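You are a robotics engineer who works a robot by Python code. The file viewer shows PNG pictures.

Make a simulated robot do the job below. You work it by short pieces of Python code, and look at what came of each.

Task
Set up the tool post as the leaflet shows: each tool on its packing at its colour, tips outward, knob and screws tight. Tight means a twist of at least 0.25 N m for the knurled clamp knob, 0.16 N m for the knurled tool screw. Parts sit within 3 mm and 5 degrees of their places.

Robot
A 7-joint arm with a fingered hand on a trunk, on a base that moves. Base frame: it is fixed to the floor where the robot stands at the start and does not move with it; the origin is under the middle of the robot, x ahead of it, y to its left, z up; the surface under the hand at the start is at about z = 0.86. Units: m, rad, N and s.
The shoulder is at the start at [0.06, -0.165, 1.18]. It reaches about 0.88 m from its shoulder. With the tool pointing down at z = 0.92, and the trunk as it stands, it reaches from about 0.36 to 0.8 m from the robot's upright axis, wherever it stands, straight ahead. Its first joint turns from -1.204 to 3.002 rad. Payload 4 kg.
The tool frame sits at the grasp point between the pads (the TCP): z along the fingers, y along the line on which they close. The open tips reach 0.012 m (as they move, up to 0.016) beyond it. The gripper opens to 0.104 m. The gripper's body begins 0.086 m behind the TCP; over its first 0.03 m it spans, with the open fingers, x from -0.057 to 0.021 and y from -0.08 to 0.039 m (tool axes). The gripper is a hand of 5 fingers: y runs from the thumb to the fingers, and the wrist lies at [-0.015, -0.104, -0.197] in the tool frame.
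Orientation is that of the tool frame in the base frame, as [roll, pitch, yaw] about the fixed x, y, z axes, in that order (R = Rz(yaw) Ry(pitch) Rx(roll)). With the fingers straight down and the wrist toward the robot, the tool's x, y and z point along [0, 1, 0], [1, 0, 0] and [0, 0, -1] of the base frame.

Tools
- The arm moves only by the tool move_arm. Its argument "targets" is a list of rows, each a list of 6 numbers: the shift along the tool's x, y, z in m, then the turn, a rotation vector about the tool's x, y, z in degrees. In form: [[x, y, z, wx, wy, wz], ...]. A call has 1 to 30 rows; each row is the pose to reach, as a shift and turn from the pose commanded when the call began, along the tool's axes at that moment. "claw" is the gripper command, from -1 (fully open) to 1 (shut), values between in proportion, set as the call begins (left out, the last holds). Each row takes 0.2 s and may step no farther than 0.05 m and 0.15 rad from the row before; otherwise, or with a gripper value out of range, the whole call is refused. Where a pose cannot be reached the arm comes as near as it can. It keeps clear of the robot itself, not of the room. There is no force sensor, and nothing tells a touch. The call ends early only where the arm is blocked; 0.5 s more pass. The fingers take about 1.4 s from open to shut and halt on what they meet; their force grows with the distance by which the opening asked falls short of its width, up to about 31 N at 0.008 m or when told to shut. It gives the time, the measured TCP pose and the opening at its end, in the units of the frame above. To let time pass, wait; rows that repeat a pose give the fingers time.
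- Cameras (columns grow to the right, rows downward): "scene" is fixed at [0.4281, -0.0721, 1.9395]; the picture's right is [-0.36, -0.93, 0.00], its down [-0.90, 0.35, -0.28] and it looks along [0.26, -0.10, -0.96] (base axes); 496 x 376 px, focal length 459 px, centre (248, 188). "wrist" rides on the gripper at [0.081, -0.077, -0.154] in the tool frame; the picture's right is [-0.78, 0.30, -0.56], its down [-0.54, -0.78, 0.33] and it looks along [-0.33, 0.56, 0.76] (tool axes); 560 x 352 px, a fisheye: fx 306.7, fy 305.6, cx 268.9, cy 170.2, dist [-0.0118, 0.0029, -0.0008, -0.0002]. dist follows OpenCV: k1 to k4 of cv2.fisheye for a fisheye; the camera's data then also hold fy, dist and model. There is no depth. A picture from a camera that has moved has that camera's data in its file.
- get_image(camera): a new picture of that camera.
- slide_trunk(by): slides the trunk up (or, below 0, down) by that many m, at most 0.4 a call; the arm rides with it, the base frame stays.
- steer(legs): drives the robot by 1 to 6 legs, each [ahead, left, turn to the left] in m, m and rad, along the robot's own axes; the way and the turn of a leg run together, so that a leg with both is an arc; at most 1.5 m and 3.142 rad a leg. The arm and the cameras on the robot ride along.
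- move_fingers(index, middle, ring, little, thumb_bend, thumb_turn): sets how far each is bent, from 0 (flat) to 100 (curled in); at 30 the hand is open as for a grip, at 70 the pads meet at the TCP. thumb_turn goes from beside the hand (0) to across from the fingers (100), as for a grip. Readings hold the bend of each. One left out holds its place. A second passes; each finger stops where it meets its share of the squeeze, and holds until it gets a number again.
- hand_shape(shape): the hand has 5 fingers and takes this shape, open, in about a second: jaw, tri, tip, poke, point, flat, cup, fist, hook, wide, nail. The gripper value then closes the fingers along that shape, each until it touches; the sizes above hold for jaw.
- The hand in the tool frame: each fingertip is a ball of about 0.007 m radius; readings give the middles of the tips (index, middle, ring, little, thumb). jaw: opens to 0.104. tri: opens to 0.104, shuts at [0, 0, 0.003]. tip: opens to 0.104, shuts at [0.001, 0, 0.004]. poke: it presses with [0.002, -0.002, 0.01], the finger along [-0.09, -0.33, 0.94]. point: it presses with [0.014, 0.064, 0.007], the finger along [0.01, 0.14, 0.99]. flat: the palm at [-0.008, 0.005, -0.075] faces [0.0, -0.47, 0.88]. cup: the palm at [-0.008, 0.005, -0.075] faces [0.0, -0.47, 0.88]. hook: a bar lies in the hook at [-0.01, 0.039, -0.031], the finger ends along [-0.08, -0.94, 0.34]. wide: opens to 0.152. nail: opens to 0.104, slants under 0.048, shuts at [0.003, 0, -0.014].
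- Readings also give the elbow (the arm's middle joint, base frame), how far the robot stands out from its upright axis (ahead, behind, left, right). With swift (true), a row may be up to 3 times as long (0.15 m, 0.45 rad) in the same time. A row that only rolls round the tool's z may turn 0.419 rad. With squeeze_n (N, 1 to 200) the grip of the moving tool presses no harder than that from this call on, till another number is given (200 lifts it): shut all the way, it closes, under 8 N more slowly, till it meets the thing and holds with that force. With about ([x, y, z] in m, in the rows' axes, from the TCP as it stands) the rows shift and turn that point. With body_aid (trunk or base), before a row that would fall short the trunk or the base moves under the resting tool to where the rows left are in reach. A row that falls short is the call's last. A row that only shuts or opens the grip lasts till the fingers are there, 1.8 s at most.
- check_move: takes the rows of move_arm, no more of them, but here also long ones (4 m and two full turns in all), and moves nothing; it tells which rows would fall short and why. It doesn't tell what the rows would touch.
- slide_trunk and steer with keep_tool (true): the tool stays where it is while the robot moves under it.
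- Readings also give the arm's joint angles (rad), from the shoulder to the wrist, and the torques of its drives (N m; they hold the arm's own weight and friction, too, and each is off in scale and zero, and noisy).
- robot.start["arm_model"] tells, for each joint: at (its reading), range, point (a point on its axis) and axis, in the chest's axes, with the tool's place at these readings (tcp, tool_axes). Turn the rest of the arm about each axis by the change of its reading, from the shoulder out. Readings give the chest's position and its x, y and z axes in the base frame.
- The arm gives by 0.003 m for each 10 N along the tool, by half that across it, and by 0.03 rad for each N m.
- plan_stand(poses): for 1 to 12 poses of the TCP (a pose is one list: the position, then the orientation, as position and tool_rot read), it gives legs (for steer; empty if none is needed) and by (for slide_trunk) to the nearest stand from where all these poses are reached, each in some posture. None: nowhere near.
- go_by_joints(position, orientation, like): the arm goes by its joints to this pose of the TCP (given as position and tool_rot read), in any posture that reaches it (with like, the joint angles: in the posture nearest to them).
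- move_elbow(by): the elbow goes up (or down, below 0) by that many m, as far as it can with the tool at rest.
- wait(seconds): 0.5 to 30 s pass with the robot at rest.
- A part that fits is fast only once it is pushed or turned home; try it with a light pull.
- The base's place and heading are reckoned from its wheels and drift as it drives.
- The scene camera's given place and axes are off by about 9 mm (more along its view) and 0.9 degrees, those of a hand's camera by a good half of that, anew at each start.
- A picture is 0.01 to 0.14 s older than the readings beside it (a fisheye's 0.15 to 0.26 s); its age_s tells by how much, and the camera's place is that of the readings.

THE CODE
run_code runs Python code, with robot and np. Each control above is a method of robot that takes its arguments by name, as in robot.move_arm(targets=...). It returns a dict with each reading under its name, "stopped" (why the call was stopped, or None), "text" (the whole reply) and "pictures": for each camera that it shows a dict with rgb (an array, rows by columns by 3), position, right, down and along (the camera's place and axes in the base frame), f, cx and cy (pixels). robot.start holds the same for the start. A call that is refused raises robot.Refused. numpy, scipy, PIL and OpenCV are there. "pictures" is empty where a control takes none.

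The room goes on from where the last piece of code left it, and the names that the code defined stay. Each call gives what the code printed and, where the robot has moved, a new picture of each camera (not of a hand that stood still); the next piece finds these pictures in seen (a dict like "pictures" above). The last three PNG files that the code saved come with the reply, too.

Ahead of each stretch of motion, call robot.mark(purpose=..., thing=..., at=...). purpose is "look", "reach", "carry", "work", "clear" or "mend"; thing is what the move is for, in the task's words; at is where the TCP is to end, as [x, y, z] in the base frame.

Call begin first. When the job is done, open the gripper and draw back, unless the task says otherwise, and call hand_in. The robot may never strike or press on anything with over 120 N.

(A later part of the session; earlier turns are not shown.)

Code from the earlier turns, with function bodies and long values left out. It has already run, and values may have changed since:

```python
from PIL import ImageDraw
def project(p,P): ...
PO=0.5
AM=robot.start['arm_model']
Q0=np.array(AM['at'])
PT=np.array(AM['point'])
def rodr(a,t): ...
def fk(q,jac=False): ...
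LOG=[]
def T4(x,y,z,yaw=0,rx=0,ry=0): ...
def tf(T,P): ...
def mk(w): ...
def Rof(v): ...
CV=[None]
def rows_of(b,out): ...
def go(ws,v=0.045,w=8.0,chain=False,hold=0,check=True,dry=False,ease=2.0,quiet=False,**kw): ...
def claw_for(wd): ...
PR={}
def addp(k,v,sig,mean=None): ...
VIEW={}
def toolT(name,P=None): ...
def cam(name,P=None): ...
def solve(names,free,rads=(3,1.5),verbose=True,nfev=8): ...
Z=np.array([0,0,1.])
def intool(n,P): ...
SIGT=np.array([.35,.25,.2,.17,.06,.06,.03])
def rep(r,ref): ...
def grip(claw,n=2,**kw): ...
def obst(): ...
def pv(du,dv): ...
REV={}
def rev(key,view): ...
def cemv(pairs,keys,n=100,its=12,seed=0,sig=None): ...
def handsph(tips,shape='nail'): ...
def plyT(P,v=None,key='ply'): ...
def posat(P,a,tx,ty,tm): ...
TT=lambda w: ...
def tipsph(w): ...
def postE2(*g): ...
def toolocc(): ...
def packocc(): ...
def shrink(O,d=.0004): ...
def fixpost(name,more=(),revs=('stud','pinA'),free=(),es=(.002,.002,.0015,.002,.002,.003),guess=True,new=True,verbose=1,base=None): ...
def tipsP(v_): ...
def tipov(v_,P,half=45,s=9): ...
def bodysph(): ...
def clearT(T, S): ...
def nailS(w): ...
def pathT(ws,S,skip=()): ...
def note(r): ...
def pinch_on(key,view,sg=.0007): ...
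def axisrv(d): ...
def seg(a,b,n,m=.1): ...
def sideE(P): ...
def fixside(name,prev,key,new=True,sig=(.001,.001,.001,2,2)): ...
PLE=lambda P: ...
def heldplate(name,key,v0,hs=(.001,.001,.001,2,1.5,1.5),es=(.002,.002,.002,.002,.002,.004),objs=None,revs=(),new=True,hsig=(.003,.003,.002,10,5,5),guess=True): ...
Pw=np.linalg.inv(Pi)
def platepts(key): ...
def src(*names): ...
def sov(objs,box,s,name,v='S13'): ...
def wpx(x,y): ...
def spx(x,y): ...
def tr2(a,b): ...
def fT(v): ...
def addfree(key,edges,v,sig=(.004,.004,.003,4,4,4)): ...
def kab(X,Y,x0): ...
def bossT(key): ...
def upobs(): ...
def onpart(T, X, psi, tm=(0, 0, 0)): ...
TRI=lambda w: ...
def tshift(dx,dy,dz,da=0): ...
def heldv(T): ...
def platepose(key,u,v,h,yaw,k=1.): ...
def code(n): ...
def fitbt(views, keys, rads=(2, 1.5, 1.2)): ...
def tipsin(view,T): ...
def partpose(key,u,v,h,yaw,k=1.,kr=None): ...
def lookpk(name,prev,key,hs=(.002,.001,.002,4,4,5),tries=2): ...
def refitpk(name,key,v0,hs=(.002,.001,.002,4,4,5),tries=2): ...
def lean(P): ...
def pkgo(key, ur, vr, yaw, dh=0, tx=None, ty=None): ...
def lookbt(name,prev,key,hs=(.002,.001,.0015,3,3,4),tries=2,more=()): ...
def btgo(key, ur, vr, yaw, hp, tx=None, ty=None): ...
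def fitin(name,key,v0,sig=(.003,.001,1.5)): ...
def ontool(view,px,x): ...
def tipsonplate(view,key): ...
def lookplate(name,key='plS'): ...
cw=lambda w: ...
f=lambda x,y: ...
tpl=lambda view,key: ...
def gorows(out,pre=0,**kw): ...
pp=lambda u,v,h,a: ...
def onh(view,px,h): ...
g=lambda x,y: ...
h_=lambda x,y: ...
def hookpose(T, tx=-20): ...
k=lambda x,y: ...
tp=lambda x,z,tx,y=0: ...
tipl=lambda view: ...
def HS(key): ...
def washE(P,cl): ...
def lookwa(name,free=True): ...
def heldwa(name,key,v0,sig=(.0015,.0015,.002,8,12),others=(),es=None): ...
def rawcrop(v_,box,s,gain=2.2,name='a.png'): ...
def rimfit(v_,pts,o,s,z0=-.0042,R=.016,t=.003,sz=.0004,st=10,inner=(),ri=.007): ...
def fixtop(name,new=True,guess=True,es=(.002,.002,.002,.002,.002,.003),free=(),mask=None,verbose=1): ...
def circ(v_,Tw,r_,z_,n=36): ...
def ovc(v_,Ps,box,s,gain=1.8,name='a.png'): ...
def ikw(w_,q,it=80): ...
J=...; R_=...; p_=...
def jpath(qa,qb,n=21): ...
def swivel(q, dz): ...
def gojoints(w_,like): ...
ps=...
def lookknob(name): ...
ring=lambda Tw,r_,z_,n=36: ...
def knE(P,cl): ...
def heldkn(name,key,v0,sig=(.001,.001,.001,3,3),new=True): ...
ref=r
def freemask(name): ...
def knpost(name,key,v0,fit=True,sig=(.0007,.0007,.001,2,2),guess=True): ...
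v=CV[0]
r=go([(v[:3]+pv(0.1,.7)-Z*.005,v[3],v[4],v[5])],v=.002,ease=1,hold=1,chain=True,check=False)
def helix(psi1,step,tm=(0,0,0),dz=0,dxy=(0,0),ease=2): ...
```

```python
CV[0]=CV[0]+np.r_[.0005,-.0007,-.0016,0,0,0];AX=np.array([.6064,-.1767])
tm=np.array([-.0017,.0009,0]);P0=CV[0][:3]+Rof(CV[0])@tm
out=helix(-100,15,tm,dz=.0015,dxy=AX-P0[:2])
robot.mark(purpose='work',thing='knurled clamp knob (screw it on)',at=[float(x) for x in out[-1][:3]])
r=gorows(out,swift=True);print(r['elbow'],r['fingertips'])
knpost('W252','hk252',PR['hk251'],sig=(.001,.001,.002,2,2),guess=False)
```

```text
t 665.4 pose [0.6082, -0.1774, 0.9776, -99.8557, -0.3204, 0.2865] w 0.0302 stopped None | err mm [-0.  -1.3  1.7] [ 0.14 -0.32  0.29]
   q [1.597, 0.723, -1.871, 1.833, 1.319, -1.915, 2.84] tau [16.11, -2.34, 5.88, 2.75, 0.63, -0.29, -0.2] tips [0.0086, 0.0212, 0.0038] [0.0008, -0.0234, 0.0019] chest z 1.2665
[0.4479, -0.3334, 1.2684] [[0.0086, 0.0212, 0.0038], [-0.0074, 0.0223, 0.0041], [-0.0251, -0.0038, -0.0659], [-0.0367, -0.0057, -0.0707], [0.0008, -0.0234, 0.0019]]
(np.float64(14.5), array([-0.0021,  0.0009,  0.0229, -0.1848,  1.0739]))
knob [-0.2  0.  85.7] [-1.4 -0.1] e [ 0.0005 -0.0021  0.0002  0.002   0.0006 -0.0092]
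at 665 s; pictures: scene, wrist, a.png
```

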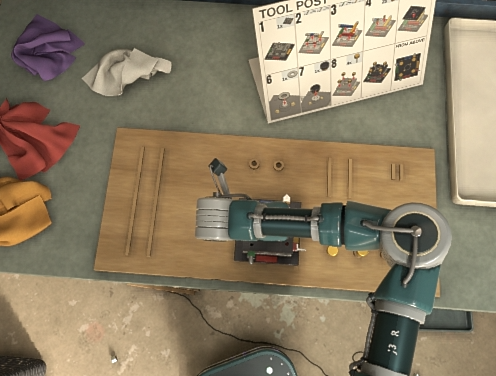

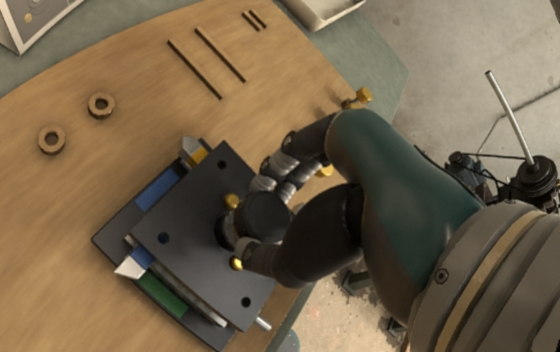

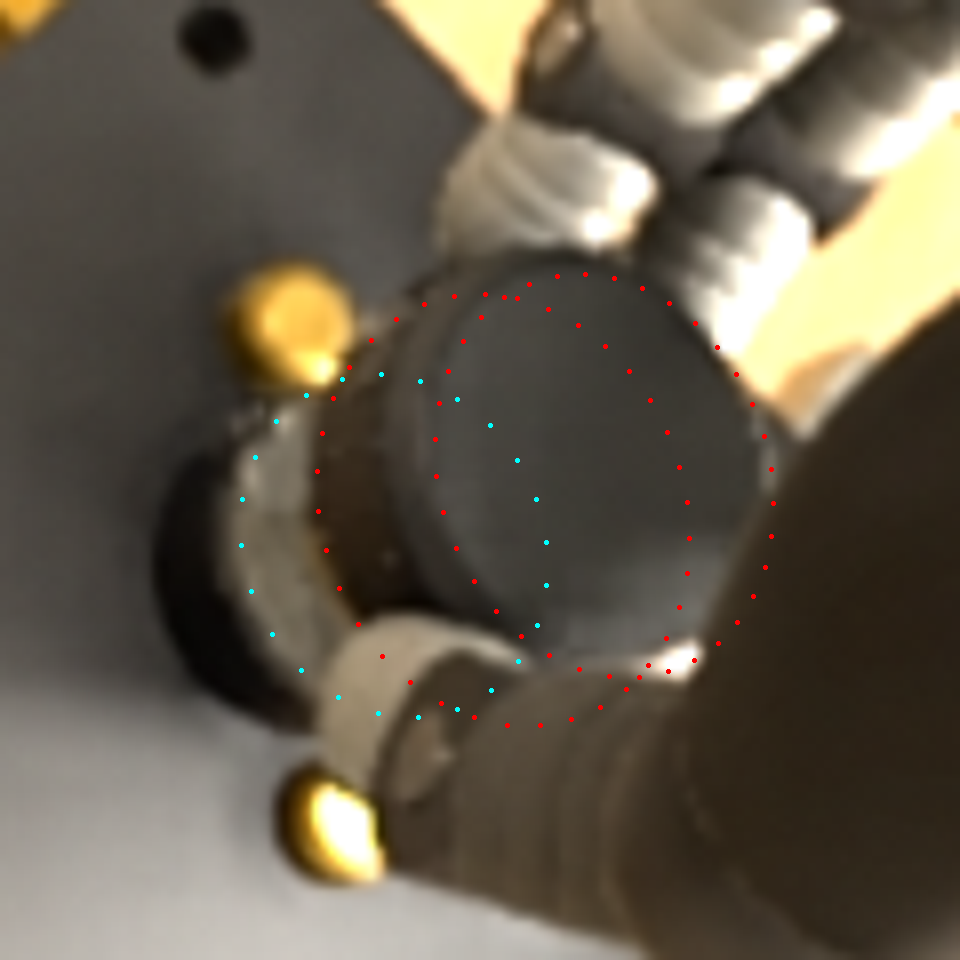

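```python
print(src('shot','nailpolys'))
def knh(name,h0,new=True,show=True,sg=1.2):
    fixtop(name,new=new,guess=False,verbose=0)
    key='kh'+name;addp(key,[0,0,h0/1000],[.0003,.0003,.004])
    REV[key]=((lambda P,v:Pw@T4(*P[key],0)),knE);o_=rev(key,name);V=VIEW[name];p=V['p'];polys=p['polys']
    sc=cemv([(name,o_)],[key],n=50,its=8,sig=[.0003,.0003,sg/1000*1.5])
    V['objs']=V['objs']+[o_];solve([name],[key],(1.5,1.2),verbose=0)
    print(name,'knob bottom',(PR[key]*1000).round(2),'cem',sc,'n',len(V['M'][o_][0]) if o_ in V['M'] else 0,'e',PR['e_'+name].round(4),'in tool',(intool(name,tf(Pw,PR[key]))*1000).round(1))
    Tw=Pw@T4(*PR[key],0)
    if show: ovc(name,[(ring(Tw,.0166,.0272),'red'),(ring(Tw,.0188,.0126),'red'),(ring(Pw,.016,.0796,24),'cyan')],(195,160,315,280),8,gain=2.2)
knh('W253',86)
knh('W251',87,new=False,show=False);knh('W250',87.5,new=False,show=False)
```

```text
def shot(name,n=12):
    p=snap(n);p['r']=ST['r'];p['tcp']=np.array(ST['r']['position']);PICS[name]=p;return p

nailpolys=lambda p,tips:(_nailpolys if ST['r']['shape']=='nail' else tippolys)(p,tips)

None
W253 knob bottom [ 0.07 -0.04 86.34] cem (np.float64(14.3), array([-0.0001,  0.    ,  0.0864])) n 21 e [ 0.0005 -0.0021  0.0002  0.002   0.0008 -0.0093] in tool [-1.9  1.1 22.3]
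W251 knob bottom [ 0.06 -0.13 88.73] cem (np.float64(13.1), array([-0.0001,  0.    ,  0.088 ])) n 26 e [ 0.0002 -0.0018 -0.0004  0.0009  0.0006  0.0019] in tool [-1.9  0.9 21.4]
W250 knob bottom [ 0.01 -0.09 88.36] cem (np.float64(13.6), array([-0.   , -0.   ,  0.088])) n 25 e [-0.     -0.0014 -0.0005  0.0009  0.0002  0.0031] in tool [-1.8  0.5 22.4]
at 665 s; pictures: a.png
```

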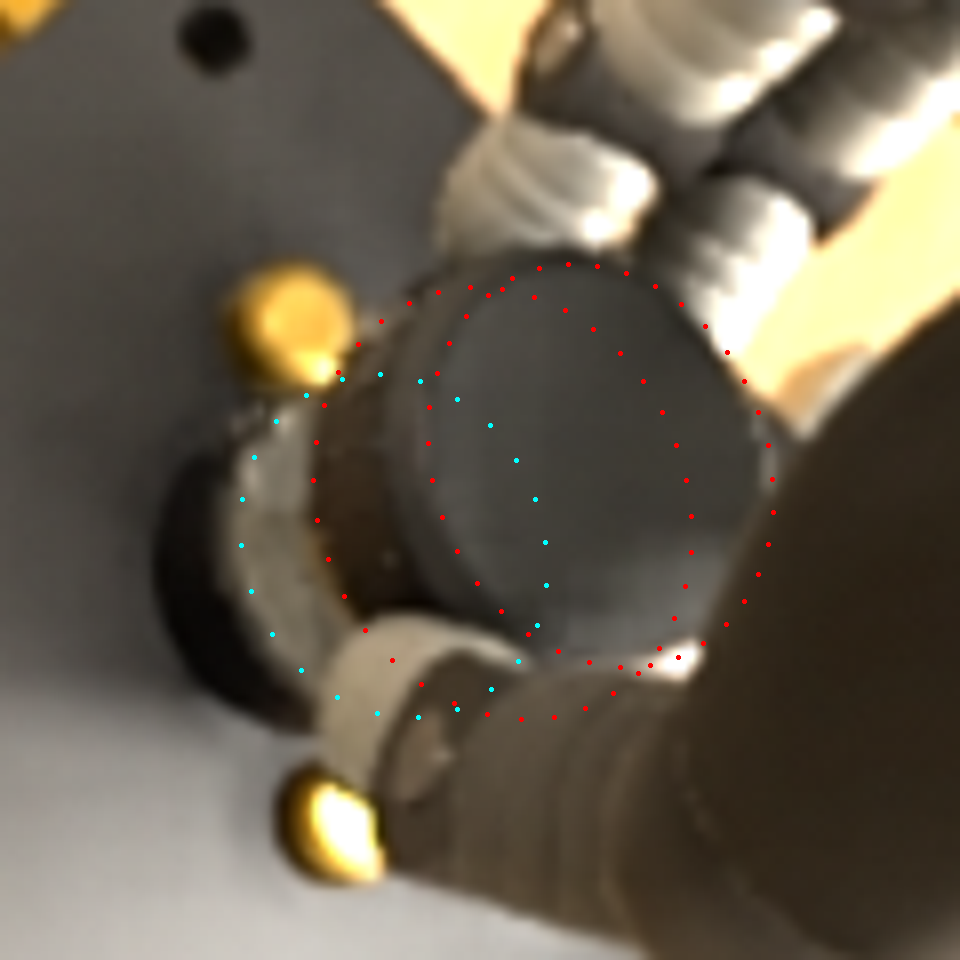

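```python
def backstroke(psi1,z,wopen,step=21,ax=None):
    v=CV[0];ax=AX if ax is None else ax
    out=helix(psi1,step,(0,0,0),dz=z-v[2],dxy=ax-v[:2]);return gorows(out,pre=1,claw=claw_for(wopen),swift=True)
def forestroke(psi1,dz,sq,step=18,pre=3):
    out=helix(psi1,step,(0,0,0),dz=dz);return gorows(out,pre=pre,claw=1,squeeze_n=sq,swift=True)
r=backstroke(208,.9772,.052);ref=r
knh('W254',86.3)
```

```text
t 670.6 pose [0.6037, -0.1756, 0.9789, 208.35, -0.1485, -0.2292] w 0.0522 stopped None | err mm [-2.7  1.1  1.7] [ 0.35 -0.15 -0.23]
   q [1.679, 0.649, -1.998, 1.506, 1.878, -1.838, -2.841] tau [21.37, -1.83, 5.79, 0.54, 0.14, -1.06, -0.1] tips [0.0094, 0.0328, 0.0037] [0.0, -0.0347, 0.0024] chest z 1.2632
W254 knob bottom [-0.01  0.19 87.55] cem (np.float64(25.4), array([-0.0001, -0.    ,  0.0869])) n 46 e [-0.0001 -0.003   0.0008  0.0031  0.0005  0.0084] in tool [ 0.6 -0.9 21.2]
at 671 s; pictures: scene, wrist, a.png
```

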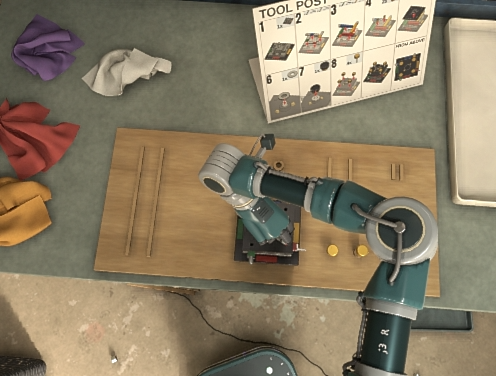

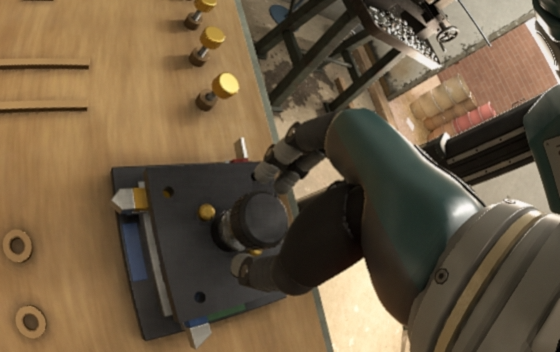

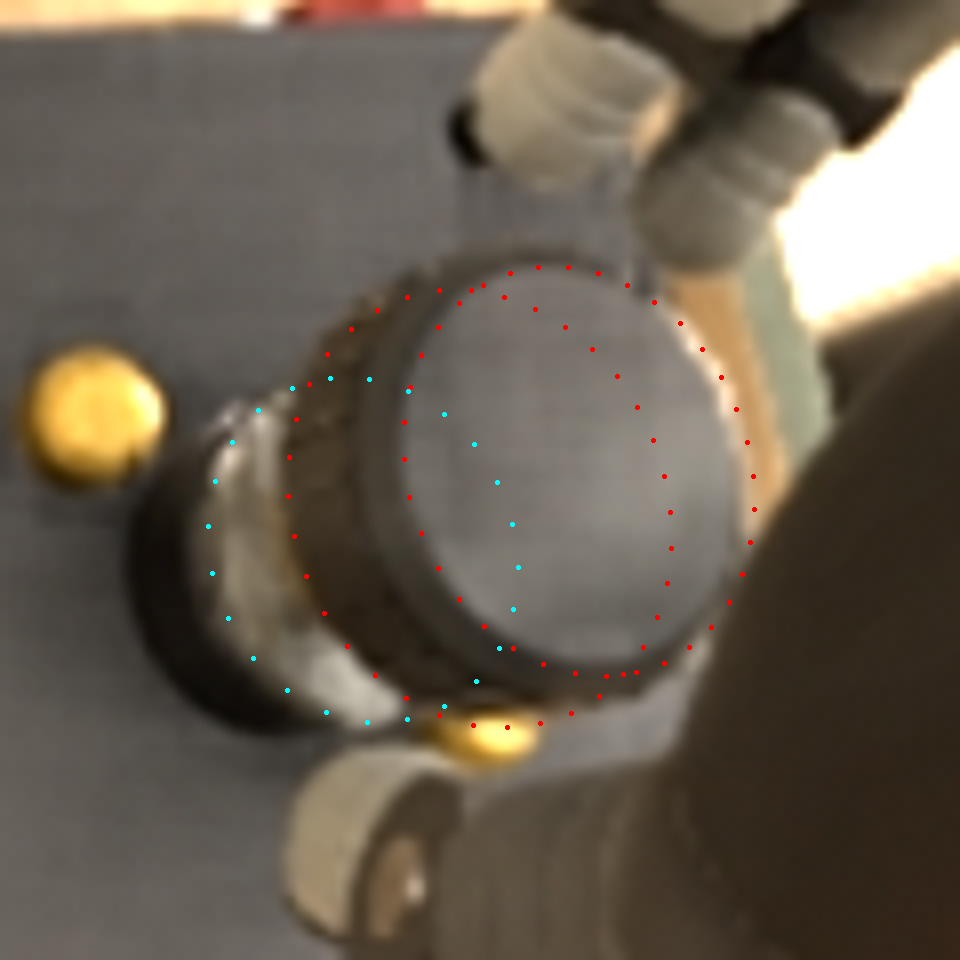

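```python
def ovc(v_,Ps,box,s,gain=1.8,name='a.png'):
    im=rawcrop(v_,box,s,gain);d_=ImageDraw.Draw(im)
    for P_,col in Ps:
        for q_ in project(cam(v_),P_): x_,y_=(q_[0]+.5-PO-box[0])*s,(q_[1]+.5-PO-box[1])*s;d_.ellipse([x_-2,y_-2,x_+2,y_+2],fill=col)
    im.save(name)
print(PO)
r=forestroke(-102,-.002,16);print(r['fingertips'])
knh('W255',85)
```

```text
0.5
t 676.6 pose [0.6042, -0.178, 0.9769, -102.4333, -0.034, 0.4584] w 0.028 stopped None | err mm [-2.2 -1.3  1.7] [-0.43 -0.03  0.46]
   q [1.55, 0.733, -1.805, 1.831, 1.314, -1.96, 2.871] tau [17.91, -2.65, 6.62, 2.17, 0.2, -0.08, -0.15] tips [0.009, 0.0214, 0.0043] [0.001, -0.0239, 0.0023] chest z 1.2623
[[0.009, 0.0214, 0.0043], [-0.009, 0.0186, 0.004], [-0.0261, -0.0044, -0.065], [-0.0368, -0.0051, -0.0699], [0.001, -0.0239, 0.0023]]
W255 knob bottom [ 0.13 -0.11 84.95] cem (np.float64(15.0), array([ 0.0001, -0.    ,  0.0841])) n 28 e [ 0.0004 -0.0032  0.0007  0.0007  0.0001 -0.0092] in tool [ 1.7  0.1 21.7]
at 677 s; pictures: scene, wrist, a.png
```

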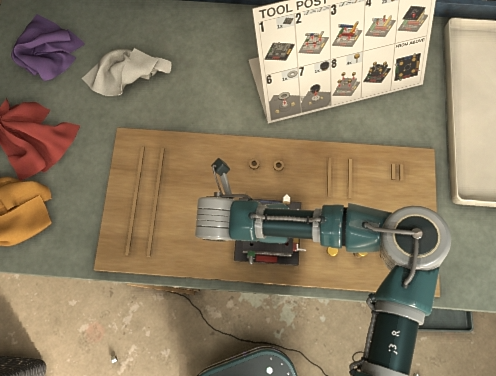

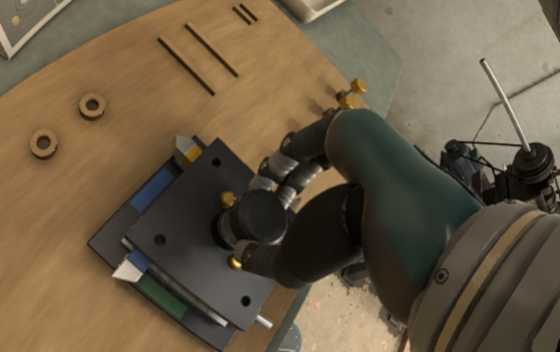

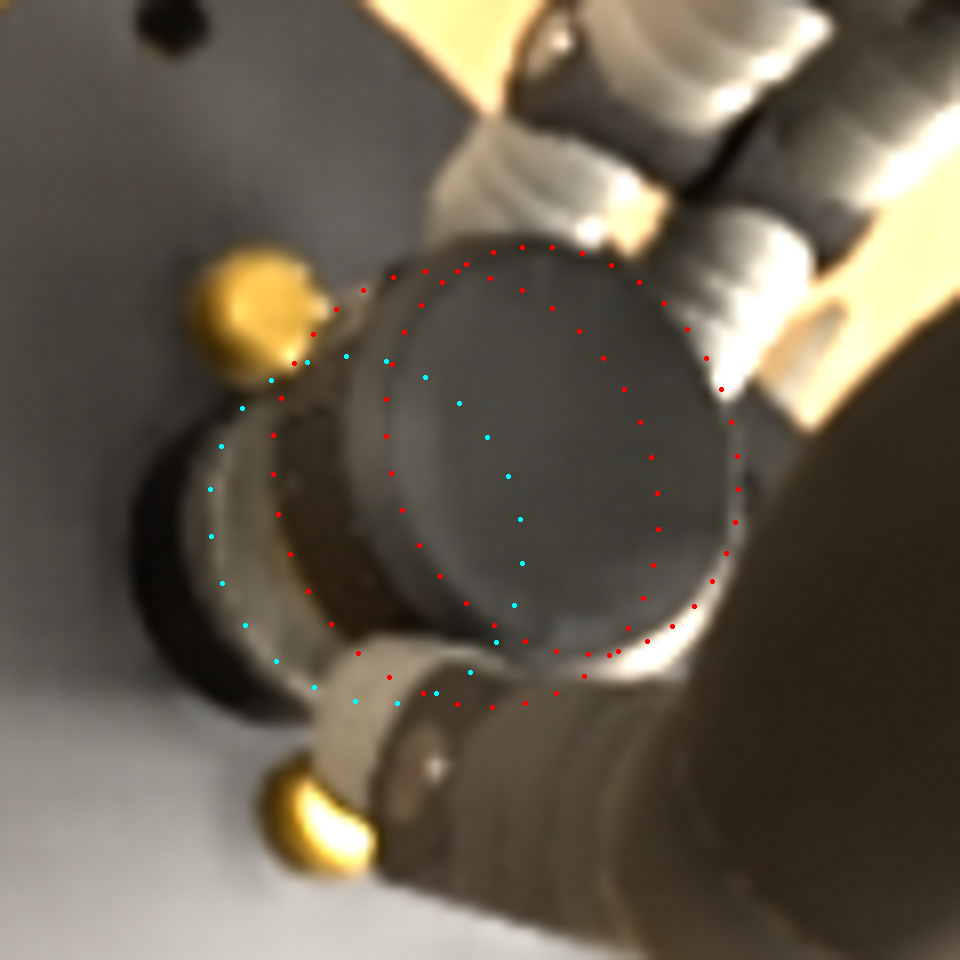

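```python
z_=.9752
for i in range(2):
    r=backstroke(208,z_,.050,step=23)
    r=forestroke(-102,-.0015,16,step=20,pre=2);z_-=.0015
knh('W256',82)
```

```text
t 681.5 pose [0.6033, -0.1746, 0.977, 208.1203, 0.1485, -0.1719] w 0.0503 stopped None | err mm [-3.1  2.1  1.8] [ 0.12  0.15 -0.17]
   q [1.67, 0.654, -1.986, 1.51, 1.869, -1.838, -2.834] tau [20.9, -1.98, 5.82, 0.31, 0.27, -0.96, -0.14] tips [0.0072, 0.0333, 0.0038] [0.0002, -0.0321, 0.003] chest z 1.2636
t 686.5 pose [0.6041, -0.1767, 0.976, -102.2031, 0.2631, 0.4011] w 0.0283 stopped None | err mm [-2.3  0.   2.3] [-0.2   0.26  0.4 ]
   q [1.567, 0.731, -1.836, 1.831, 1.321, -1.934, 2.873] tau [17.82, -2.63, 6.41, 2.14, 0.23, -0.08, -0.13] tips [0.0091, 0.0214, 0.0038] [-0.0003, -0.025, 0.0031] chest z 1.2649
t 691.6 pose [0.604, -0.1761, 0.975, 208.0057, 0.1485, -0.1719] w 0.0499 stopped None | err mm [-2.4  0.6  1.3] [ 0.01  0.15 -0.17]
   q [1.684, 0.653, -2.002, 1.513, 1.88, -1.831, -2.834] tau [20.71, -2.21, 5.72, -0.04, 0.24, -0.92, -0.1] tips [0.0087, 0.0318, 0.0039] [0.0003, -0.0329, 0.0027] chest z 1.2607
t 697.0 pose [0.603, -0.1771, 0.9734, -102.1464, 0.2058, 0.1719] w 0.0294 stopped None | err mm [-3.4 -0.4  1.2] [-0.15  0.21  0.17]
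   q [1.6, 0.717, -1.89, 1.827, 1.347, -1.899, 2.882] tau [19.26, -2.67, 6.78, 1.15, -0.24, 0.42, -0.09] tips [0.0097, 0.0216, 0.0042] [0.0006, -0.0236, 0.0032] chest z 1.2641
W256 knob bottom [ 0.15 -0.03 82.51] cem (np.float64(16.1), array([ 0.    , -0.0001,  0.0817])) n 29 e [ 0.0001 -0.0011 -0.0009 -0.0002  0.0014  0.0014] in tool [ 2.9  0.6 20.7]
at 697 s; pictures: scene, wrist, a.png
```

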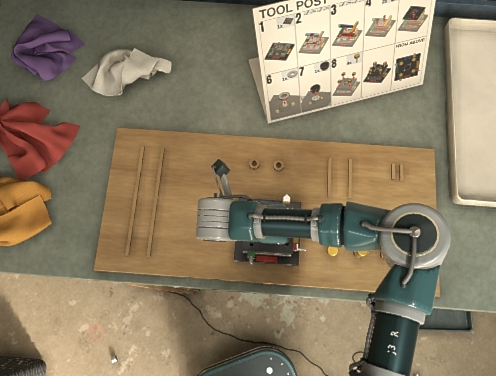

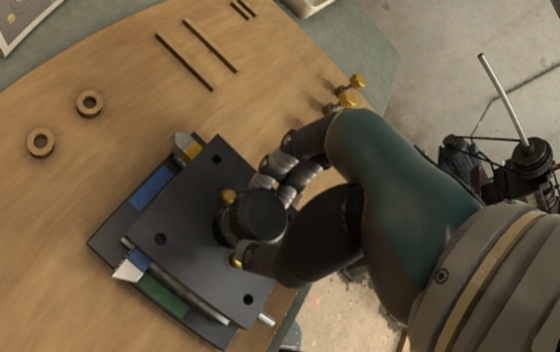

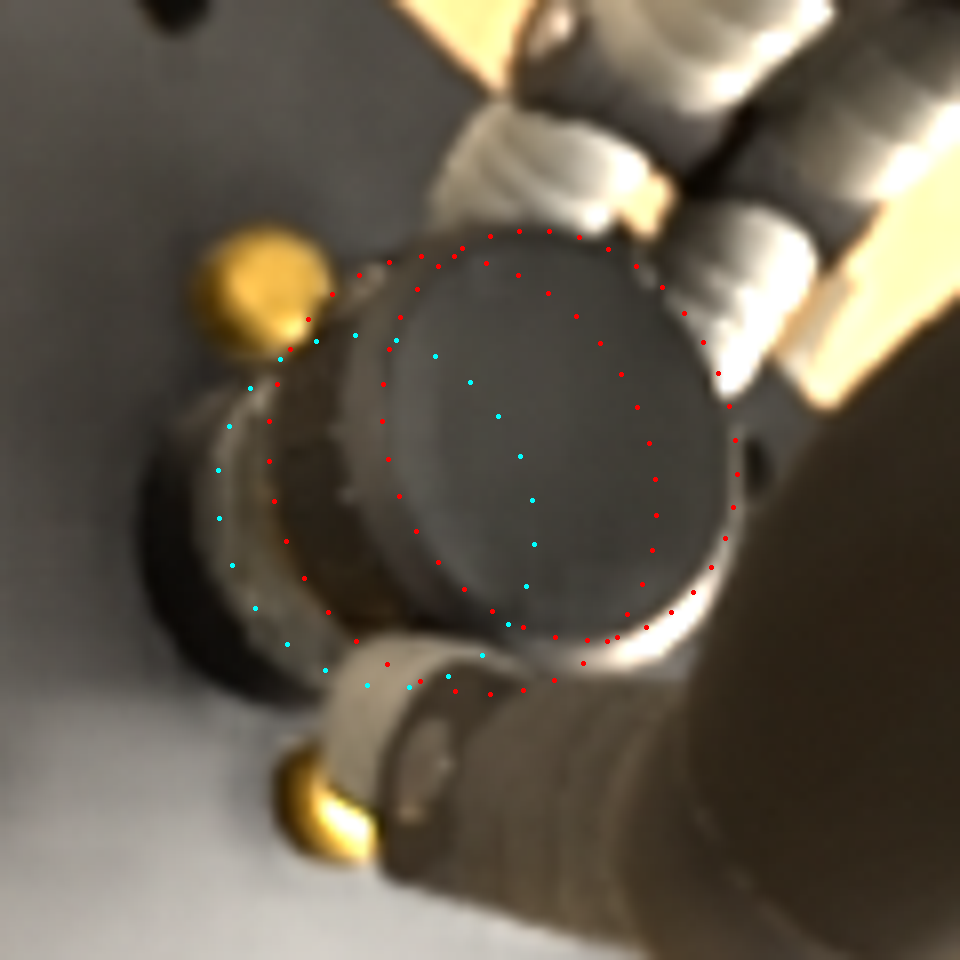

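```python
AX=AX+[.0012,0]
r=backstroke(208,z_+.0005,.050,step=23)
r=forestroke(-102,-.0015,18,step=20,pre=2);z_-=.001;print(r['fingertips'])
knh('W257',81)
```

```text
t 702.2 pose [0.6057, -0.1746, 0.974, 207.9487, -0.034, -0.0] w 0.0503 stopped None | err mm [-1.9  2.1  1.3] [-0.05 -0.03 -0.  ]
   q [1.665, 0.646, -1.988, 1.497, 1.869, -1.836, -2.836] tau [20.68, -2.12, 5.92, 0.22, 0.16, -0.86, -0.08] tips [0.0088, 0.0313, 0.0044] [0.0003, -0.0324, 0.0034] chest z 1.2635
t 707.8 pose [0.5983, -0.176, 0.9714, -101.9178, 0.0913, -0.3438] w 0.0251 stopped None | err mm [-9.3  0.7  0.2] [ 0.08  0.09 -0.34]
   q [1.576, 0.723, -1.864, 1.826, 1.337, -1.916, 2.868] tau [22.84, -2.15, 8.62, -2.26, -2.09, 1.4, 0.33] tips [0.0095, 0.0228, 0.0043] [-0.0081, -0.0195, 0.001] chest z 1.2643
[[0.0095, 0.0228, 0.0043], [-0.0092, 0.0165, 0.0016], [-0.0238, -0.0049, -0.0658], [-0.0362, -0.0044, -0.0707], [-0.0081, -0.0195, 0.001]]
W257 knob bottom [ 0.03 -0.09 81.36] cem (np.float64(27.9), array([-0.    , -0.0001,  0.0812])) n 47 e [-0.0004 -0.0026  0.0002 -0.0018 -0.0001 -0.0004] in tool [ 7.4 -0.2 20.6]
at 708 s; pictures: scene, wrist, a.png
```

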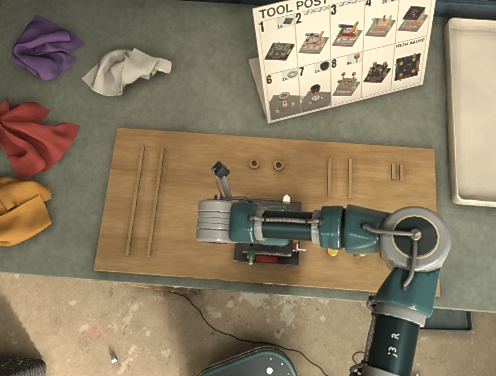

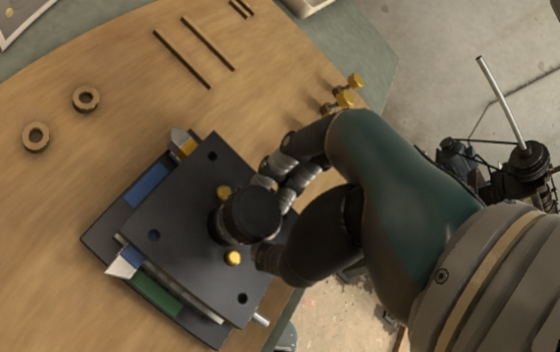

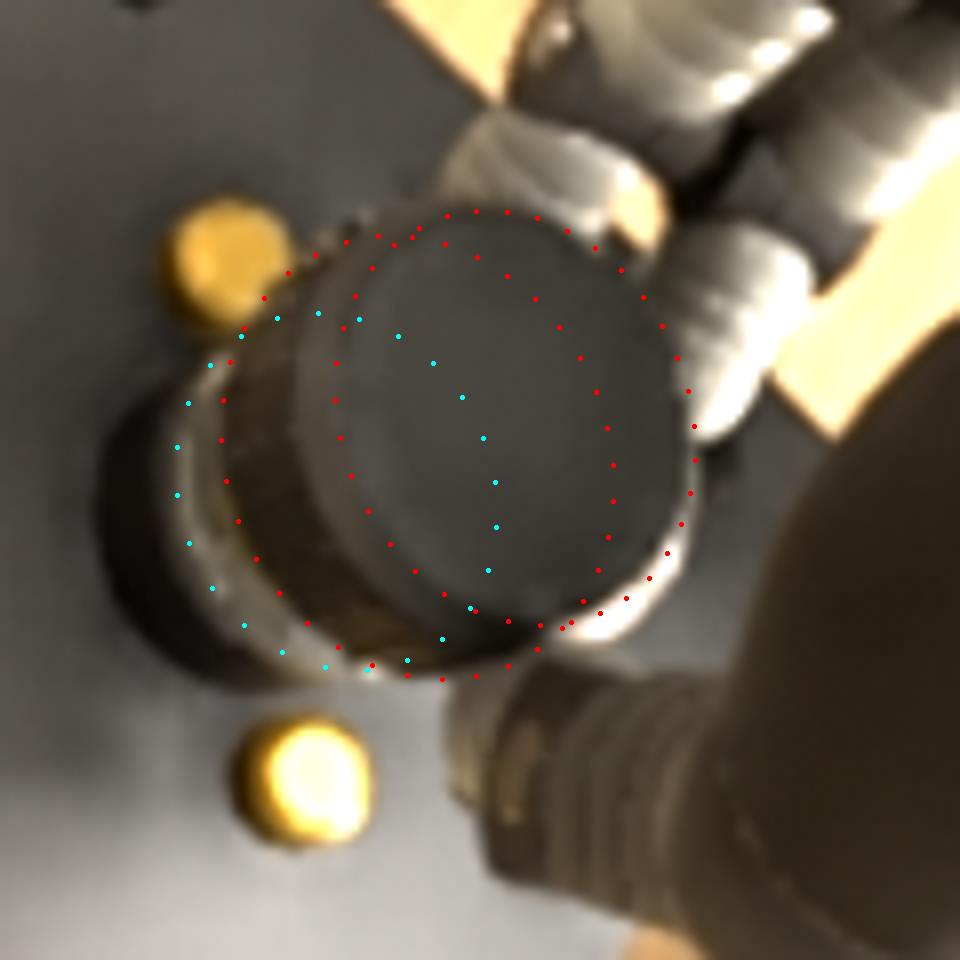

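```python
print(SIGT)
def wrench(r,ref,pt):
    # wrench of the tool on the room (base axes) about the tool point pt, with its standard deviations
    q=np.array(r['joint angles']);p_,R_,J,ps=fk(q,True);d=np.array(r['joint torques'])-np.array(ref['joint torques'])
    Jp=np.r_[J[:3]+np.cross(J[3:].T,R_@np.array(pt)).T,J[3:]];A=Jp.T/SIGT[:,None]
    pri=np.diag([1/30,1/30,1/30,1/.25,1/.25,1/2.]);A2=np.r_[A,pri];w=np.linalg.lstsq(A2,np.r_[d/SIGT,np.zeros(6)],rcond=None)[0]
    return w.round(3),np.sqrt(np.diag(np.linalg.inv(A2.T@A2))).round(3),(d-Jp.T@w).round(2)
for v_ in('W256','W255'): print(wrench(r,VIEW[v_]['p']['r'],(.0074,0,.0035)))
p_,R_,J,ps=fk(np.array(r['joint angles']),True);print('joint 7 axis in tool',(R_.T@J[3:,6]).round(3),'point',(R_.T@(ps[6]-p_)).round(3))
print([l['joint torques'][6] for l in LOG[-40:]])
```

```text
[0.35 0.25 0.2  0.17 0.06 0.06 0.03]
Traceback (most recent call last):
  File "code444", line 8, in <module>
    for v_ in('W256','W255'): print(wrench(r,VIEW[v_]['p']['r'],(.0074,0,.0035)))
                                    ~~~~~~^^^^^^^^^^^^^^^^^^^^^^^^^^^^^^^^^^^^^^
  File "code444", line 4, in wrench
    q=np.array(r['joint angles']);p_,R_,J,ps=fk(q,True);d=np.array(r['joint torques'])-np.array(ref['joint torques'])
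                                             ~~^^^^^^^^
  File "code4", line 12, in fk
    ps.append(R@PT[i]+t);ax.append(R@AX[i])
                                   ~^~~~~~
ValueError: matmul: Input operand 1 does not have enough dimensions (has 0, gufunc core with signature (n?,k),(k,m?)->(n?,m?) requires 1)
at 708 s; pictures: none, as the robot has not moved
```

```python
AXS=AX.copy()
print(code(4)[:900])
```

```text
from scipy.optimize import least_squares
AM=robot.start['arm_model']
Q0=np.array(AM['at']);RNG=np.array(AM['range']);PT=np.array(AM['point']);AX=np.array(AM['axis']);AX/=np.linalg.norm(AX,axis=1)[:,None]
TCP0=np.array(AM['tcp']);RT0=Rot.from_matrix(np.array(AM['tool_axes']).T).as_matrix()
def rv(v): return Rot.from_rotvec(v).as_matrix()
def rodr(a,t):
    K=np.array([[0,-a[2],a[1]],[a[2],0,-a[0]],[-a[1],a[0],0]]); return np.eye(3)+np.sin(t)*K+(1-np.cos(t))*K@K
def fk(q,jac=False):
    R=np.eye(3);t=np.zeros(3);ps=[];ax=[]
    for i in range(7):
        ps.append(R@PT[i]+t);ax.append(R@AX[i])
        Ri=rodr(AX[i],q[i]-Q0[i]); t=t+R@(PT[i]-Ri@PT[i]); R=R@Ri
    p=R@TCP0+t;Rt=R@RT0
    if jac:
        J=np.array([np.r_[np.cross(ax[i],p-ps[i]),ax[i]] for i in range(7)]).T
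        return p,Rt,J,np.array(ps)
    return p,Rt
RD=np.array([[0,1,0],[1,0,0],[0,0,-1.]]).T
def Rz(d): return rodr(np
at 708 s; pictures: none, as the robot has not moved
```

```python
AX=np.array(AM['axis']);AX/=np.linalg.norm(AX,axis=1)[:,None]
def backstroke(psi1,z,wopen,step=21,ax=None):
    v=CV[0];ax=AXS if ax is None else ax
    out=helix(psi1,step,(0,0,0),dz=z-v[2],dxy=ax-v[:2]);return gorows(out,pre=1,claw=claw_for(wopen),swift=True)
for v_ in('W256','W255'): print(wrench(r,VIEW[v_]['p']['r'],(.0074,0,.0035)))
p_,R_,J,ps=fk(np.array(r['joint angles']),True);print('joint 7 axis in tool',(R_.T@J[3:,6]).round(3),'point',(R_.T@(ps[6]-p_)).round(3))
print([l['joint torques'][6] for l in LOG[-40:]])
```

```text
(array([12.399, -1.655, -0.063,  0.39 ,  0.553, -0.439]), array([0.631, 0.545, 0.532, 0.134, 0.13 , 0.077]), array([ 0.5 ,  0.01, -0.12, -0.17,  0.04,  0.02, -0.01]))
(array([16.394, -1.923, -1.022,  0.572,  0.795, -0.566]), array([0.631, 0.545, 0.532, 0.134, 0.13 , 0.077]), array([ 1.32, -0.04, -0.43, -0.24,  0.06,  0.04, -0.01]))
joint 7 axis in tool [0.    0.602 0.799] point [-0.015 -0.071 -0.153]
[-0.11, -0.1, 0.03, 0.05, -0.04, 0.01, -0.03, -0.12, -0.09, -0.14, -0.14, -0.15, -0.12, -0.15, -0.12, -0.11, -0.1, -0.1, -0.12, -0.12, -0.11, -0.1, -0.12, -0.14, -0.12, -0.09, -0.12, -0.1, -0.13, -0.1, -0.25, -0.2, -0.1, -0.15, -0.14, -0.13, -0.1, -0.09, -0.08, 0.33]
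at 708 s; pictures: none, as the robot has not moved
```

```python
def taus(n=12):
    A=[];Tp_=[]
    for i in range(n):
        x=robot.get_image(camera='scene');A.append(x.get('joint torques'));Tp_.append(x.get('fingertips'))
    return A,Tp_,x
A,Tp_,x=taus(6);print([k for k in x if k not in('pictures',)]);print(A);print(x['text'][:300])
SIGW=np.array([1.5,.8,.6,.9,.2,.25,.035])
def wrench(r,ref,pt,tilt=.08):
    q=np.array(r['joint angles']);p_,R_,J,ps=fk(q,True);d=np.array(r['joint torques'])-np.array(ref['joint torques'])
    Jp=np.r_[R_.T@(J[:3]+np.cross(J[3:].T,R_@np.array(pt)).T),R_.T@J[3:]];A=Jp.T/SIGW[:,None]
    pri=np.diag([1/30,1/30,1/30,1/tilt,1/tilt,1/2.]);A2=np.r_[A,pri];w=np.linalg.lstsq(A2,np.r_[d/SIGW,np.zeros(6)],rcond=None)[0]
    return w.round(3),np.sqrt(np.diag(np.linalg.inv(A2.T@A2))).round(3)[[0,5]],(d-Jp.T@w).round(2)
for v_ in('W256','W255','W252'): print(wrench(r,VIEW[v_]['p']['r'],(.0074,0,.0035)))
```

```text
['stopped', 'text', 'taken']
[None, None, None, None, None, None]
taken
(array([ 9.703, -1.315,  0.485,  0.016, -0.019,  0.128]), array([0.971, 0.075]), array([ 0.94,  0.65,  0.19, -1.07,  0.1 ,  0.1 , -0.  ]))
(array([12.465, -2.014,  1.899,  0.022, -0.026,  0.121]), array([0.971, 0.075]), array([ 2.07,  0.85,  0.1 , -1.52,  0.15,  0.15, -0.01]))
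(array([14.476, -2.907,  0.684,  0.024, -0.03 ,  0.092]), array([0.971, 0.075]), array([ 2.73,  0.88,  0.02, -1.76,  0.17,  0.18, -0.01]))
at 708 s; pictures: none, as the robot has not moved
```

```python
r0=grip(claw_for(.050),n=2)
print('twist before opening',wrench(VIEW['W257']['p']['r'],r0,(.0074,0,.0035)))
AXS=np.array([.6068,-.1770])
tmK=np.array([-.0025,0,0])
w_=posat(np.r_[AXS,.9718],-30,0,0,tmK)
r=go([w_],w=8.3,v=.003,chain=True,check=False,ease=1.5);ref=r
knh('W258',81.2)
```

```text
t 709.7 pose [0.6047, -0.1758, 0.972, -102.0892, 0.2058, 0.1146] w 0.0505 stopped None | err mm [-2.9  0.9  0.8] [-0.09  0.21  0.11]
   q [1.6, 0.716, -1.888, 1.82, 1.346, -1.897, 2.873] tau [19.07, -1.63, 6.17, 1.59, -0.14, -0.96, -0.13] tips [0.0087, 0.0321, 0.0038] [0.0001, -0.0339, 0.0033] chest z 1.2651
twist before opening (array([12.243, -5.392,  4.153,  0.027, -0.028,  0.221]), array([0.971, 0.075]), array([ 1.74,  1.16,  0.26, -1.44,  0.15,  0.18, -0.01]))
t 712.4 pose [0.6063, -0.1746, 0.972, -29.954, -0.2058, 0.0] w 0.0505 stopped None | err mm [-1.8  0.2  0.2] [ 0.05 -0.21  0.  ]
   q [1.772, 1.004, -2.135, 2.21, 0.754, -1.356, 1.911] tau [14.55, -2.85, 6.1, 1.95, -0.52, -0.31, -0.1] tips [0.0087, 0.0321, 0.0038] [0.0001, -0.0339, 0.0033] chest z 1.2637
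W258 knob bottom [-0.08 -0.   81.19] cem (np.float64(23.3), array([ 0.    , -0.    ,  0.0814])) n 37 e [ 0.0015 -0.0026 -0.0001 -0.001   0.0003  0.0018] in tool [-1.9  1.9 21.3]
at 712 s; pictures: scene, wrist, a.png
```

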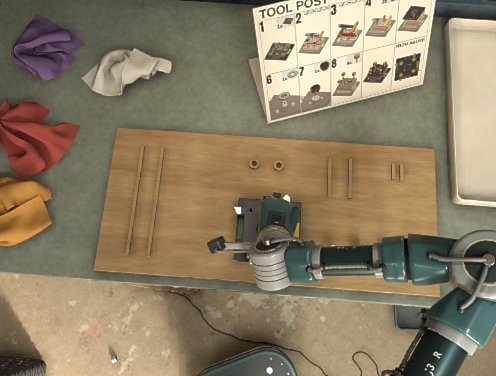

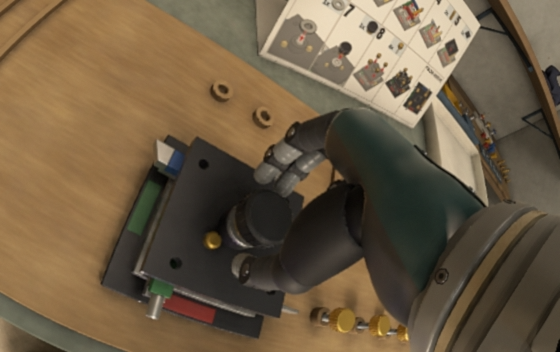

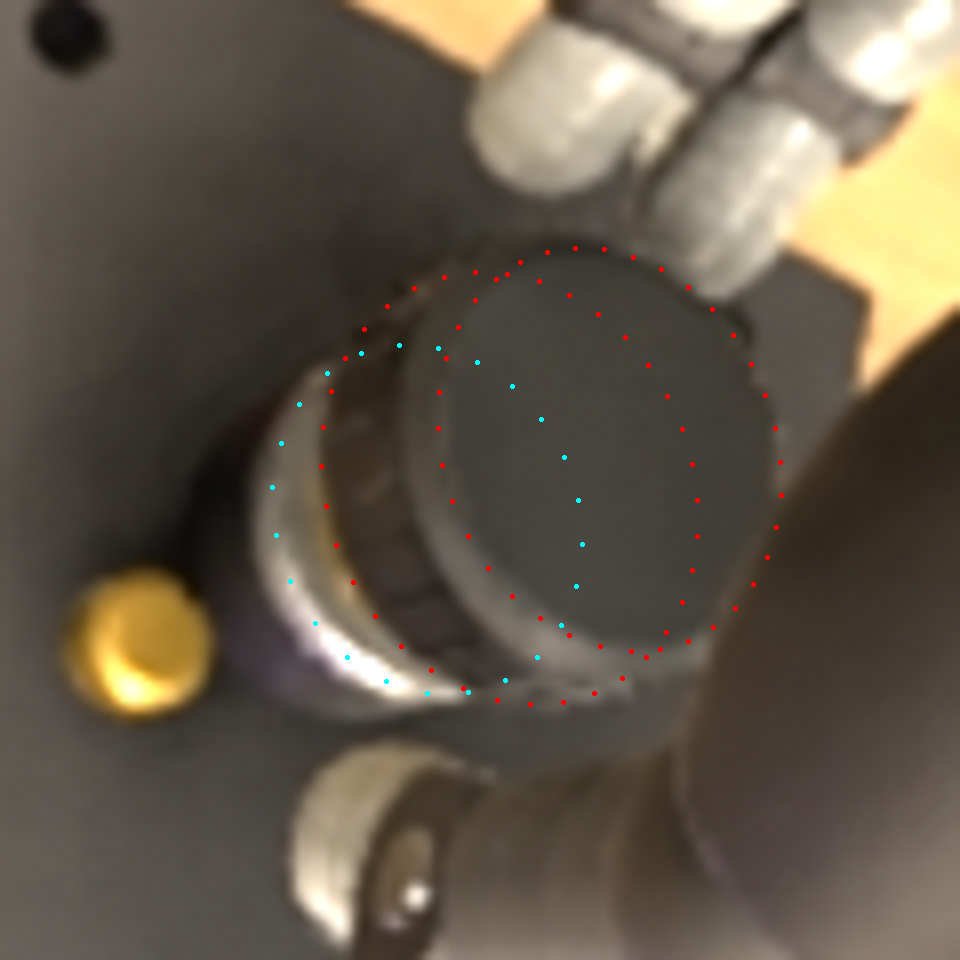

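```python
def links(q):
    R=np.eye(3);t=np.zeros(3);ps=[];ax=[];Rs=[]
    for i in range(7):
        ps.append(R@PT[i]+t);ax.append(R@AX[i]);Ri=rodr(AX[i],q[i]-Q0[i]);t=t+R@(PT[i]-Ri@PT[i]);R=R@Ri;Rs.append(R)
    return ps,ax,Rs
def greg(l,j):
    ps,ax,Rs=links(np.array(l['joint angles']));g=np.array(l['chest axes'])@np.array([0,0,9.81]);n=np.cross(g,ax[j]);x=[]
    for k in range(j,7): x+=list(n@Rs[k])
    return np.array(x+[1.])
LL=[l for l in LOG if 'joint torques' in l and 'chest axes' in l];print(len(LL))
GM={}
for j in range(7):
    X=np.array([greg(l,j) for l in LL]);y=np.array([l['joint torques'][j] for l in LL]);q_=np.array([l['joint angles'][j] for l in LL]);sg=np.r_[0,np.tanh(np.diff(q_)/.004)]
    X=np.c_[X,sg];w=np.ones(len(y))
    for it in range(12):
        b=np.linalg.lstsq(np.r_[X*w[:,None],1e-3*np.eye(X.shape[1])],np.r_[y*w,np.zeros(X.shape[1])],rcond=None)[0];e=y-X@b;s_=1.48*np.median(np.abs(e));w=1/np.sqrt(1+(e/(1.5*s_))**2)**2
    GM[j]=b;print(j+1,'mad sd',s_.round(3),'friction',b[-1].round(3),'offset',b[-2].round(3))
def tres(l): return np.array([l['joint torques'][j]-greg(l,j)@GM[j][:-1] for j in range(7)])
for l in LOG[-16:]: print(l['t'],l['width'],tres(l).round(2))
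```

```text
340
1 mad sd 0.762 friction 0.179 offset 1.882
2 mad sd 0.467 friction -0.034 offset -1.291
3 mad sd 0.304 friction 0.016 offset 0.694
4 mad sd 0.485 friction -0.009 offset 1.344
5 mad sd 0.102 friction -0.002 offset 0.048
6 mad sd 0.153 friction 0.004 offset 0.115
7 mad sd 0.037 friction -0.004 offset -0.128
650.6 0.0305 [-0.06  0.17 -0.19  0.04 -0.   -0.09  0.01]
653.1 0.0305 [-0.1  -0.34  0.13 -0.22  0.08 -0.04  0.03]
657.5 0.0304 [ 0.09 -0.37  0.05 -0.27  0.03 -0.02 -0.  ]
659.7 0.0296 [ 1.16  0.19  0.12 -0.55 -0.11  0.06  0.03]
660.8 0.031 [-4.06 -0.82 -1.19 -0.72 -0.36  2.01 -0.12]
665.4 0.0302 [-2.47 -0.94 -0.34  1.37  0.81  0.65 -0.07]
670.6 0.0522 [ 0.81 -0.06 -0.2   0.33 -0.03 -0.1   0.03]
676.6 0.028 [-0.58 -1.48  0.34  0.5   0.36  0.86 -0.02]
681.5 0.0503 [ 0.39 -0.25 -0.2   0.02  0.1  -0.01 -0.01]
686.5 0.0283 [-0.68 -1.38  0.16  0.57  0.39  0.86 -0.  ]
691.6 0.0499 [ 0.21 -0.42 -0.28 -0.24  0.07  0.03  0.03]
697.0 0.0294 [ 0.66 -1.25  0.6  -0.21 -0.08  1.36  0.04]
702.2 0.0503 [ 0.06 -0.42 -0.08 -0.06 -0.01  0.09  0.05]
707.8 0.0251 [ 4.28 -0.84  2.41 -3.76 -1.93  2.34  0.46]
709.7 0.0505 [ 0.42 -0.22 -0.02  0.24  0.02 -0.02 -0.  ]
712.4 0.0505 [-0.36 -0.1  -0.03  0.02  0.02 -0.02  0.03]
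at 712 s; pictures: none, as the robot has not moved
```

```python
SIGR=np.array([.8,.4,.3,.4,.08,.1,.03])
def twist(l,pt=(0,0,.0035),tilt=.06,show=True):
    q=np.array(l['joint angles']);p_,R_,J,ps=fk(q,True);d=tres(l);d[6]-=.015;sg=np.hypot(SIGR,.05*d)
    Jp=np.r_[R_.T@(J[:3]+np.cross(J[3:].T,R_@np.array(pt)).T),R_.T@J[3:]];A=Jp.T/sg[:,None]
    pri=np.diag([1/40,1/40,1/40,1/tilt,1/tilt,1/2.]);A2=np.r_[A,pri];w=np.linalg.lstsq(A2,np.r_[d/sg,np.zeros(6)],rcond=None)[0];sd=np.sqrt(np.diag(np.linalg.inv(A2.T@A2)))
    if show: print('t',l['t'],'F tool',w[:3].round(1),'tilt M',w[3:5].round(2),'twist cw %.3f +- %.3f'%(w[5],sd[5]),'res',((d-Jp.T@w)/sg).round(1),'tips',(np.array(l['fingertips'])[[0,1,4]]*1000).round(1).tolist())
    return w
for l in LOG[-8:]: twist(l,(.0074 if l['t']==707.8 else 0,0,.0035))
robot.mark(purpose='work',thing='knurled clamp knob (tighten)',at=[float(x) for x in CV[0][:3]])
v=CV[0];CV[0]=v
r=go([tshift(0,1.2,0)],v=.002,ease=1,hold=5,chain=True,check=False,claw=1,squeeze_n=22);twist(r,(-.002,0,.0035))
tmK=np.array([-.002,0,0])
r=gorows(helix(CV[0][3]-15,5,tmK,ease=1));twist(r,(-.002,0,.0035))
```

```text
t 681.5 F tool [-0.4  0.2  0.1] tilt M [-0.  0.] twist cw -0.018 +- 0.049 res [ 0.7 -0.4 -0.5 -0.3  0.1  0.  -0. ] tips [[7.2, 33.3, 3.8], [-6.9, 31.4, 3.8], [0.2, -32.1, 3.0]]
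t 686.5 F tool [-0.6 -3.4  2.4] tilt M [ 0. -0.] twist cw 0.083 +- 0.050 res [ 0.3 -0.  -0.1 -0.   0.   0.   0. ] tips [[9.1, 21.4, 3.8], [-8.5, 20.5, 3.9], [-0.3, -25.0, 3.1]]
t 691.6 F tool [-0.3  0.1  0.4] tilt M [-0.01  0.  ] twist cw 0.028 +- 0.049 res [ 0.5 -0.9 -0.7 -0.8  0.1 -0.1  0. ] tips [[8.7, 31.8, 3.9], [-9.0, 31.5, 4.2], [0.3, -32.9, 2.7]]
t 697.0 F tool [ 2.2 -4.2  3.4] tilt M [ 0.02 -0.02] twist cw 0.048 +- 0.050 res [ 1.5  0.9 -0.1 -0.6  0.4  0.5 -0.2] tips [[9.7, 21.6, 4.2], [-8.6, 19.9, 2.6], [0.6, -23.6, 3.2]]
t 702.2 F tool [-0.1 -0.4  0.3] tilt M [-0.01  0.01] twist cw 0.040 +- 0.049 res [ 0.2 -0.9 -0.3 -0.  -0.1 -0.1  0.1] tips [[8.8, 31.3, 4.4], [-9.1, 31.2, 3.9], [0.3, -32.4, 3.4]]
t 707.8 F tool [12.4 -5.3  3.8] tilt M [ 0.04 -0.05] twist cw 0.221 +- 0.062 res [ 2.5  1.9  0.4 -2.9  1.6  1.3 -0.6] tips [[9.5, 22.8, 4.3], [-9.2, 16.5, 1.6], [-8.1, -19.5, 1.0]]
t 709.7 F tool [-0.2 -0.2 -0.4] tilt M [-0.01  0.01] twist cw -0.021 +- 0.050 res [ 0.4 -0.3 -0.4  0.4 -0.1 -0.   0.1] tips [[8.7, 32.1, 3.8], [-8.8, 31.8, 3.5], [0.1, -33.9, 3.3]]
t 712.4 F tool [ 0.  -0.   0.1] tilt M [-0. -0.] twist cw 0.020 +- 0.049 res [-0.4 -0.3  0.1  0.  -0.1 -0.1  0. ] tips [[8.7, 32.1, 3.8], [-8.8, 31.8, 3.5], [0.1, -33.9, 3.3]]
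t 715.3 pose [0.6074, -0.1741, 0.973, -30.0686, -0.2631, -0.0] w 0.0279 stopped None | err mm [-1.7  1.3  1.2] [-0.07 -0.26 -0.  ]
   q [1.773, 1.005, -2.135, 2.208, 0.756, -1.354, 1.911] tau [16.26, -2.67, 6.64, 1.62, -0.81, -0.79, -0.1] tips [0.01, 0.0206, 0.0037] [0.0005, -0.0228, 0.0031] chest z 1.2637
t 715.3 F tool [-1.5  0.3 -3.1] tilt M [-0.01 -0.01] twist cw 0.057 +- 0.049 res [ 0.2 -1.2 -0.4  0.1 -0.1 -0.4  0.1] tips [[10.0, 20.6, 3.7], [-8.9, 22.9, 3.8], [0.5, -22.8, 3.1]]
t 716.6 pose [0.6074, -0.173, 0.9721, -44.1635, -0.0913, 0.1146] w 0.026 stopped None | err mm [-2.1  2.8  0.3] [ 0.84 -0.09  0.11]
   q [1.74, 0.92, -2.096, 2.164, 0.846, -1.506, 2.135] tau [17.03, -0.25, 6.04, 1.39, -0.32, -2.34, 0.03] tips [0.0089, 0.0187, 0.0036] [-0.0062, -0.0231, 0.0021] chest z 1.2655
t 716.6 F tool [-6.5  0.3 -7.1] tilt M [-0.01 -0.  ] twist cw 0.410 +- 0.051 res [-0.5 -0.5 -0.1  0.3 -0.2 -0.3  0.1] tips [[8.9, 18.7, 3.6], [-8.9, 22.9, 3.8], [-6.2, -23.1, 2.1]]
at 717 s; pictures: scene, wrist
```

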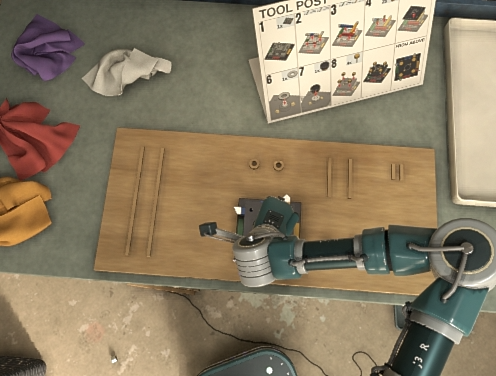

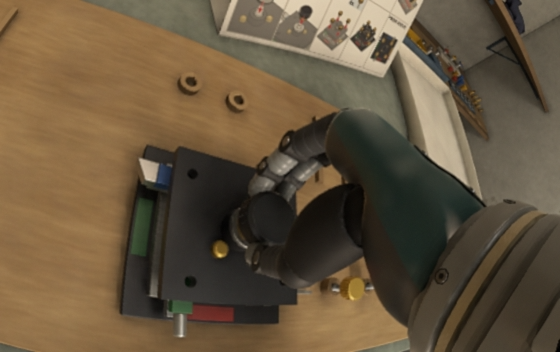

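```python
robot.mark(purpose='clear',thing='knurled clamp knob',at=[float(x) for x in CV[0][:3]+Z*.04])
r=grip(claw_for(.050),n=2,squeeze_n=200);twist(r,(-.002,0,.0035))
knh('W259',81)
```

```text
t 718.4 pose [0.6074, -0.1734, 0.9735, -44.7936, -0.034, 0.0573] w 0.0505 stopped None | err mm [-2.1  2.4  1.7] [ 0.21 -0.03  0.06]
   q [1.74, 0.918, -2.093, 2.159, 0.855, -1.513, 2.138] tau [16.09, -2.27, 6.07, 1.91, -0.5, -0.5, -0.13] tips [0.0092, 0.0323, 0.0041] [-0.0014, -0.0336, 0.0028] chest z 1.264
t 718.4 F tool [-0.2 -0.2 -0.4] tilt M [0.   0.01] twist cw -0.019 +- 0.049 res [ 0.3  0.4 -0.2  0.3 -0.1  0.1  0. ] tips [[9.2, 32.3, 4.1], [-7.9, 31.3, 3.8], [-1.4, -33.6, 2.8]]
W259 knob bottom [-0.04 -0.04 81.55] cem (np.float64(22.8), array([-0.    , -0.0001,  0.0815])) n 41 e [ 0.0014 -0.0025  0.      0.0012  0.0001  0.0018] in tool [-2.3  1.3 22. ]
at 718 s; pictures: scene, wrist, a.png
```

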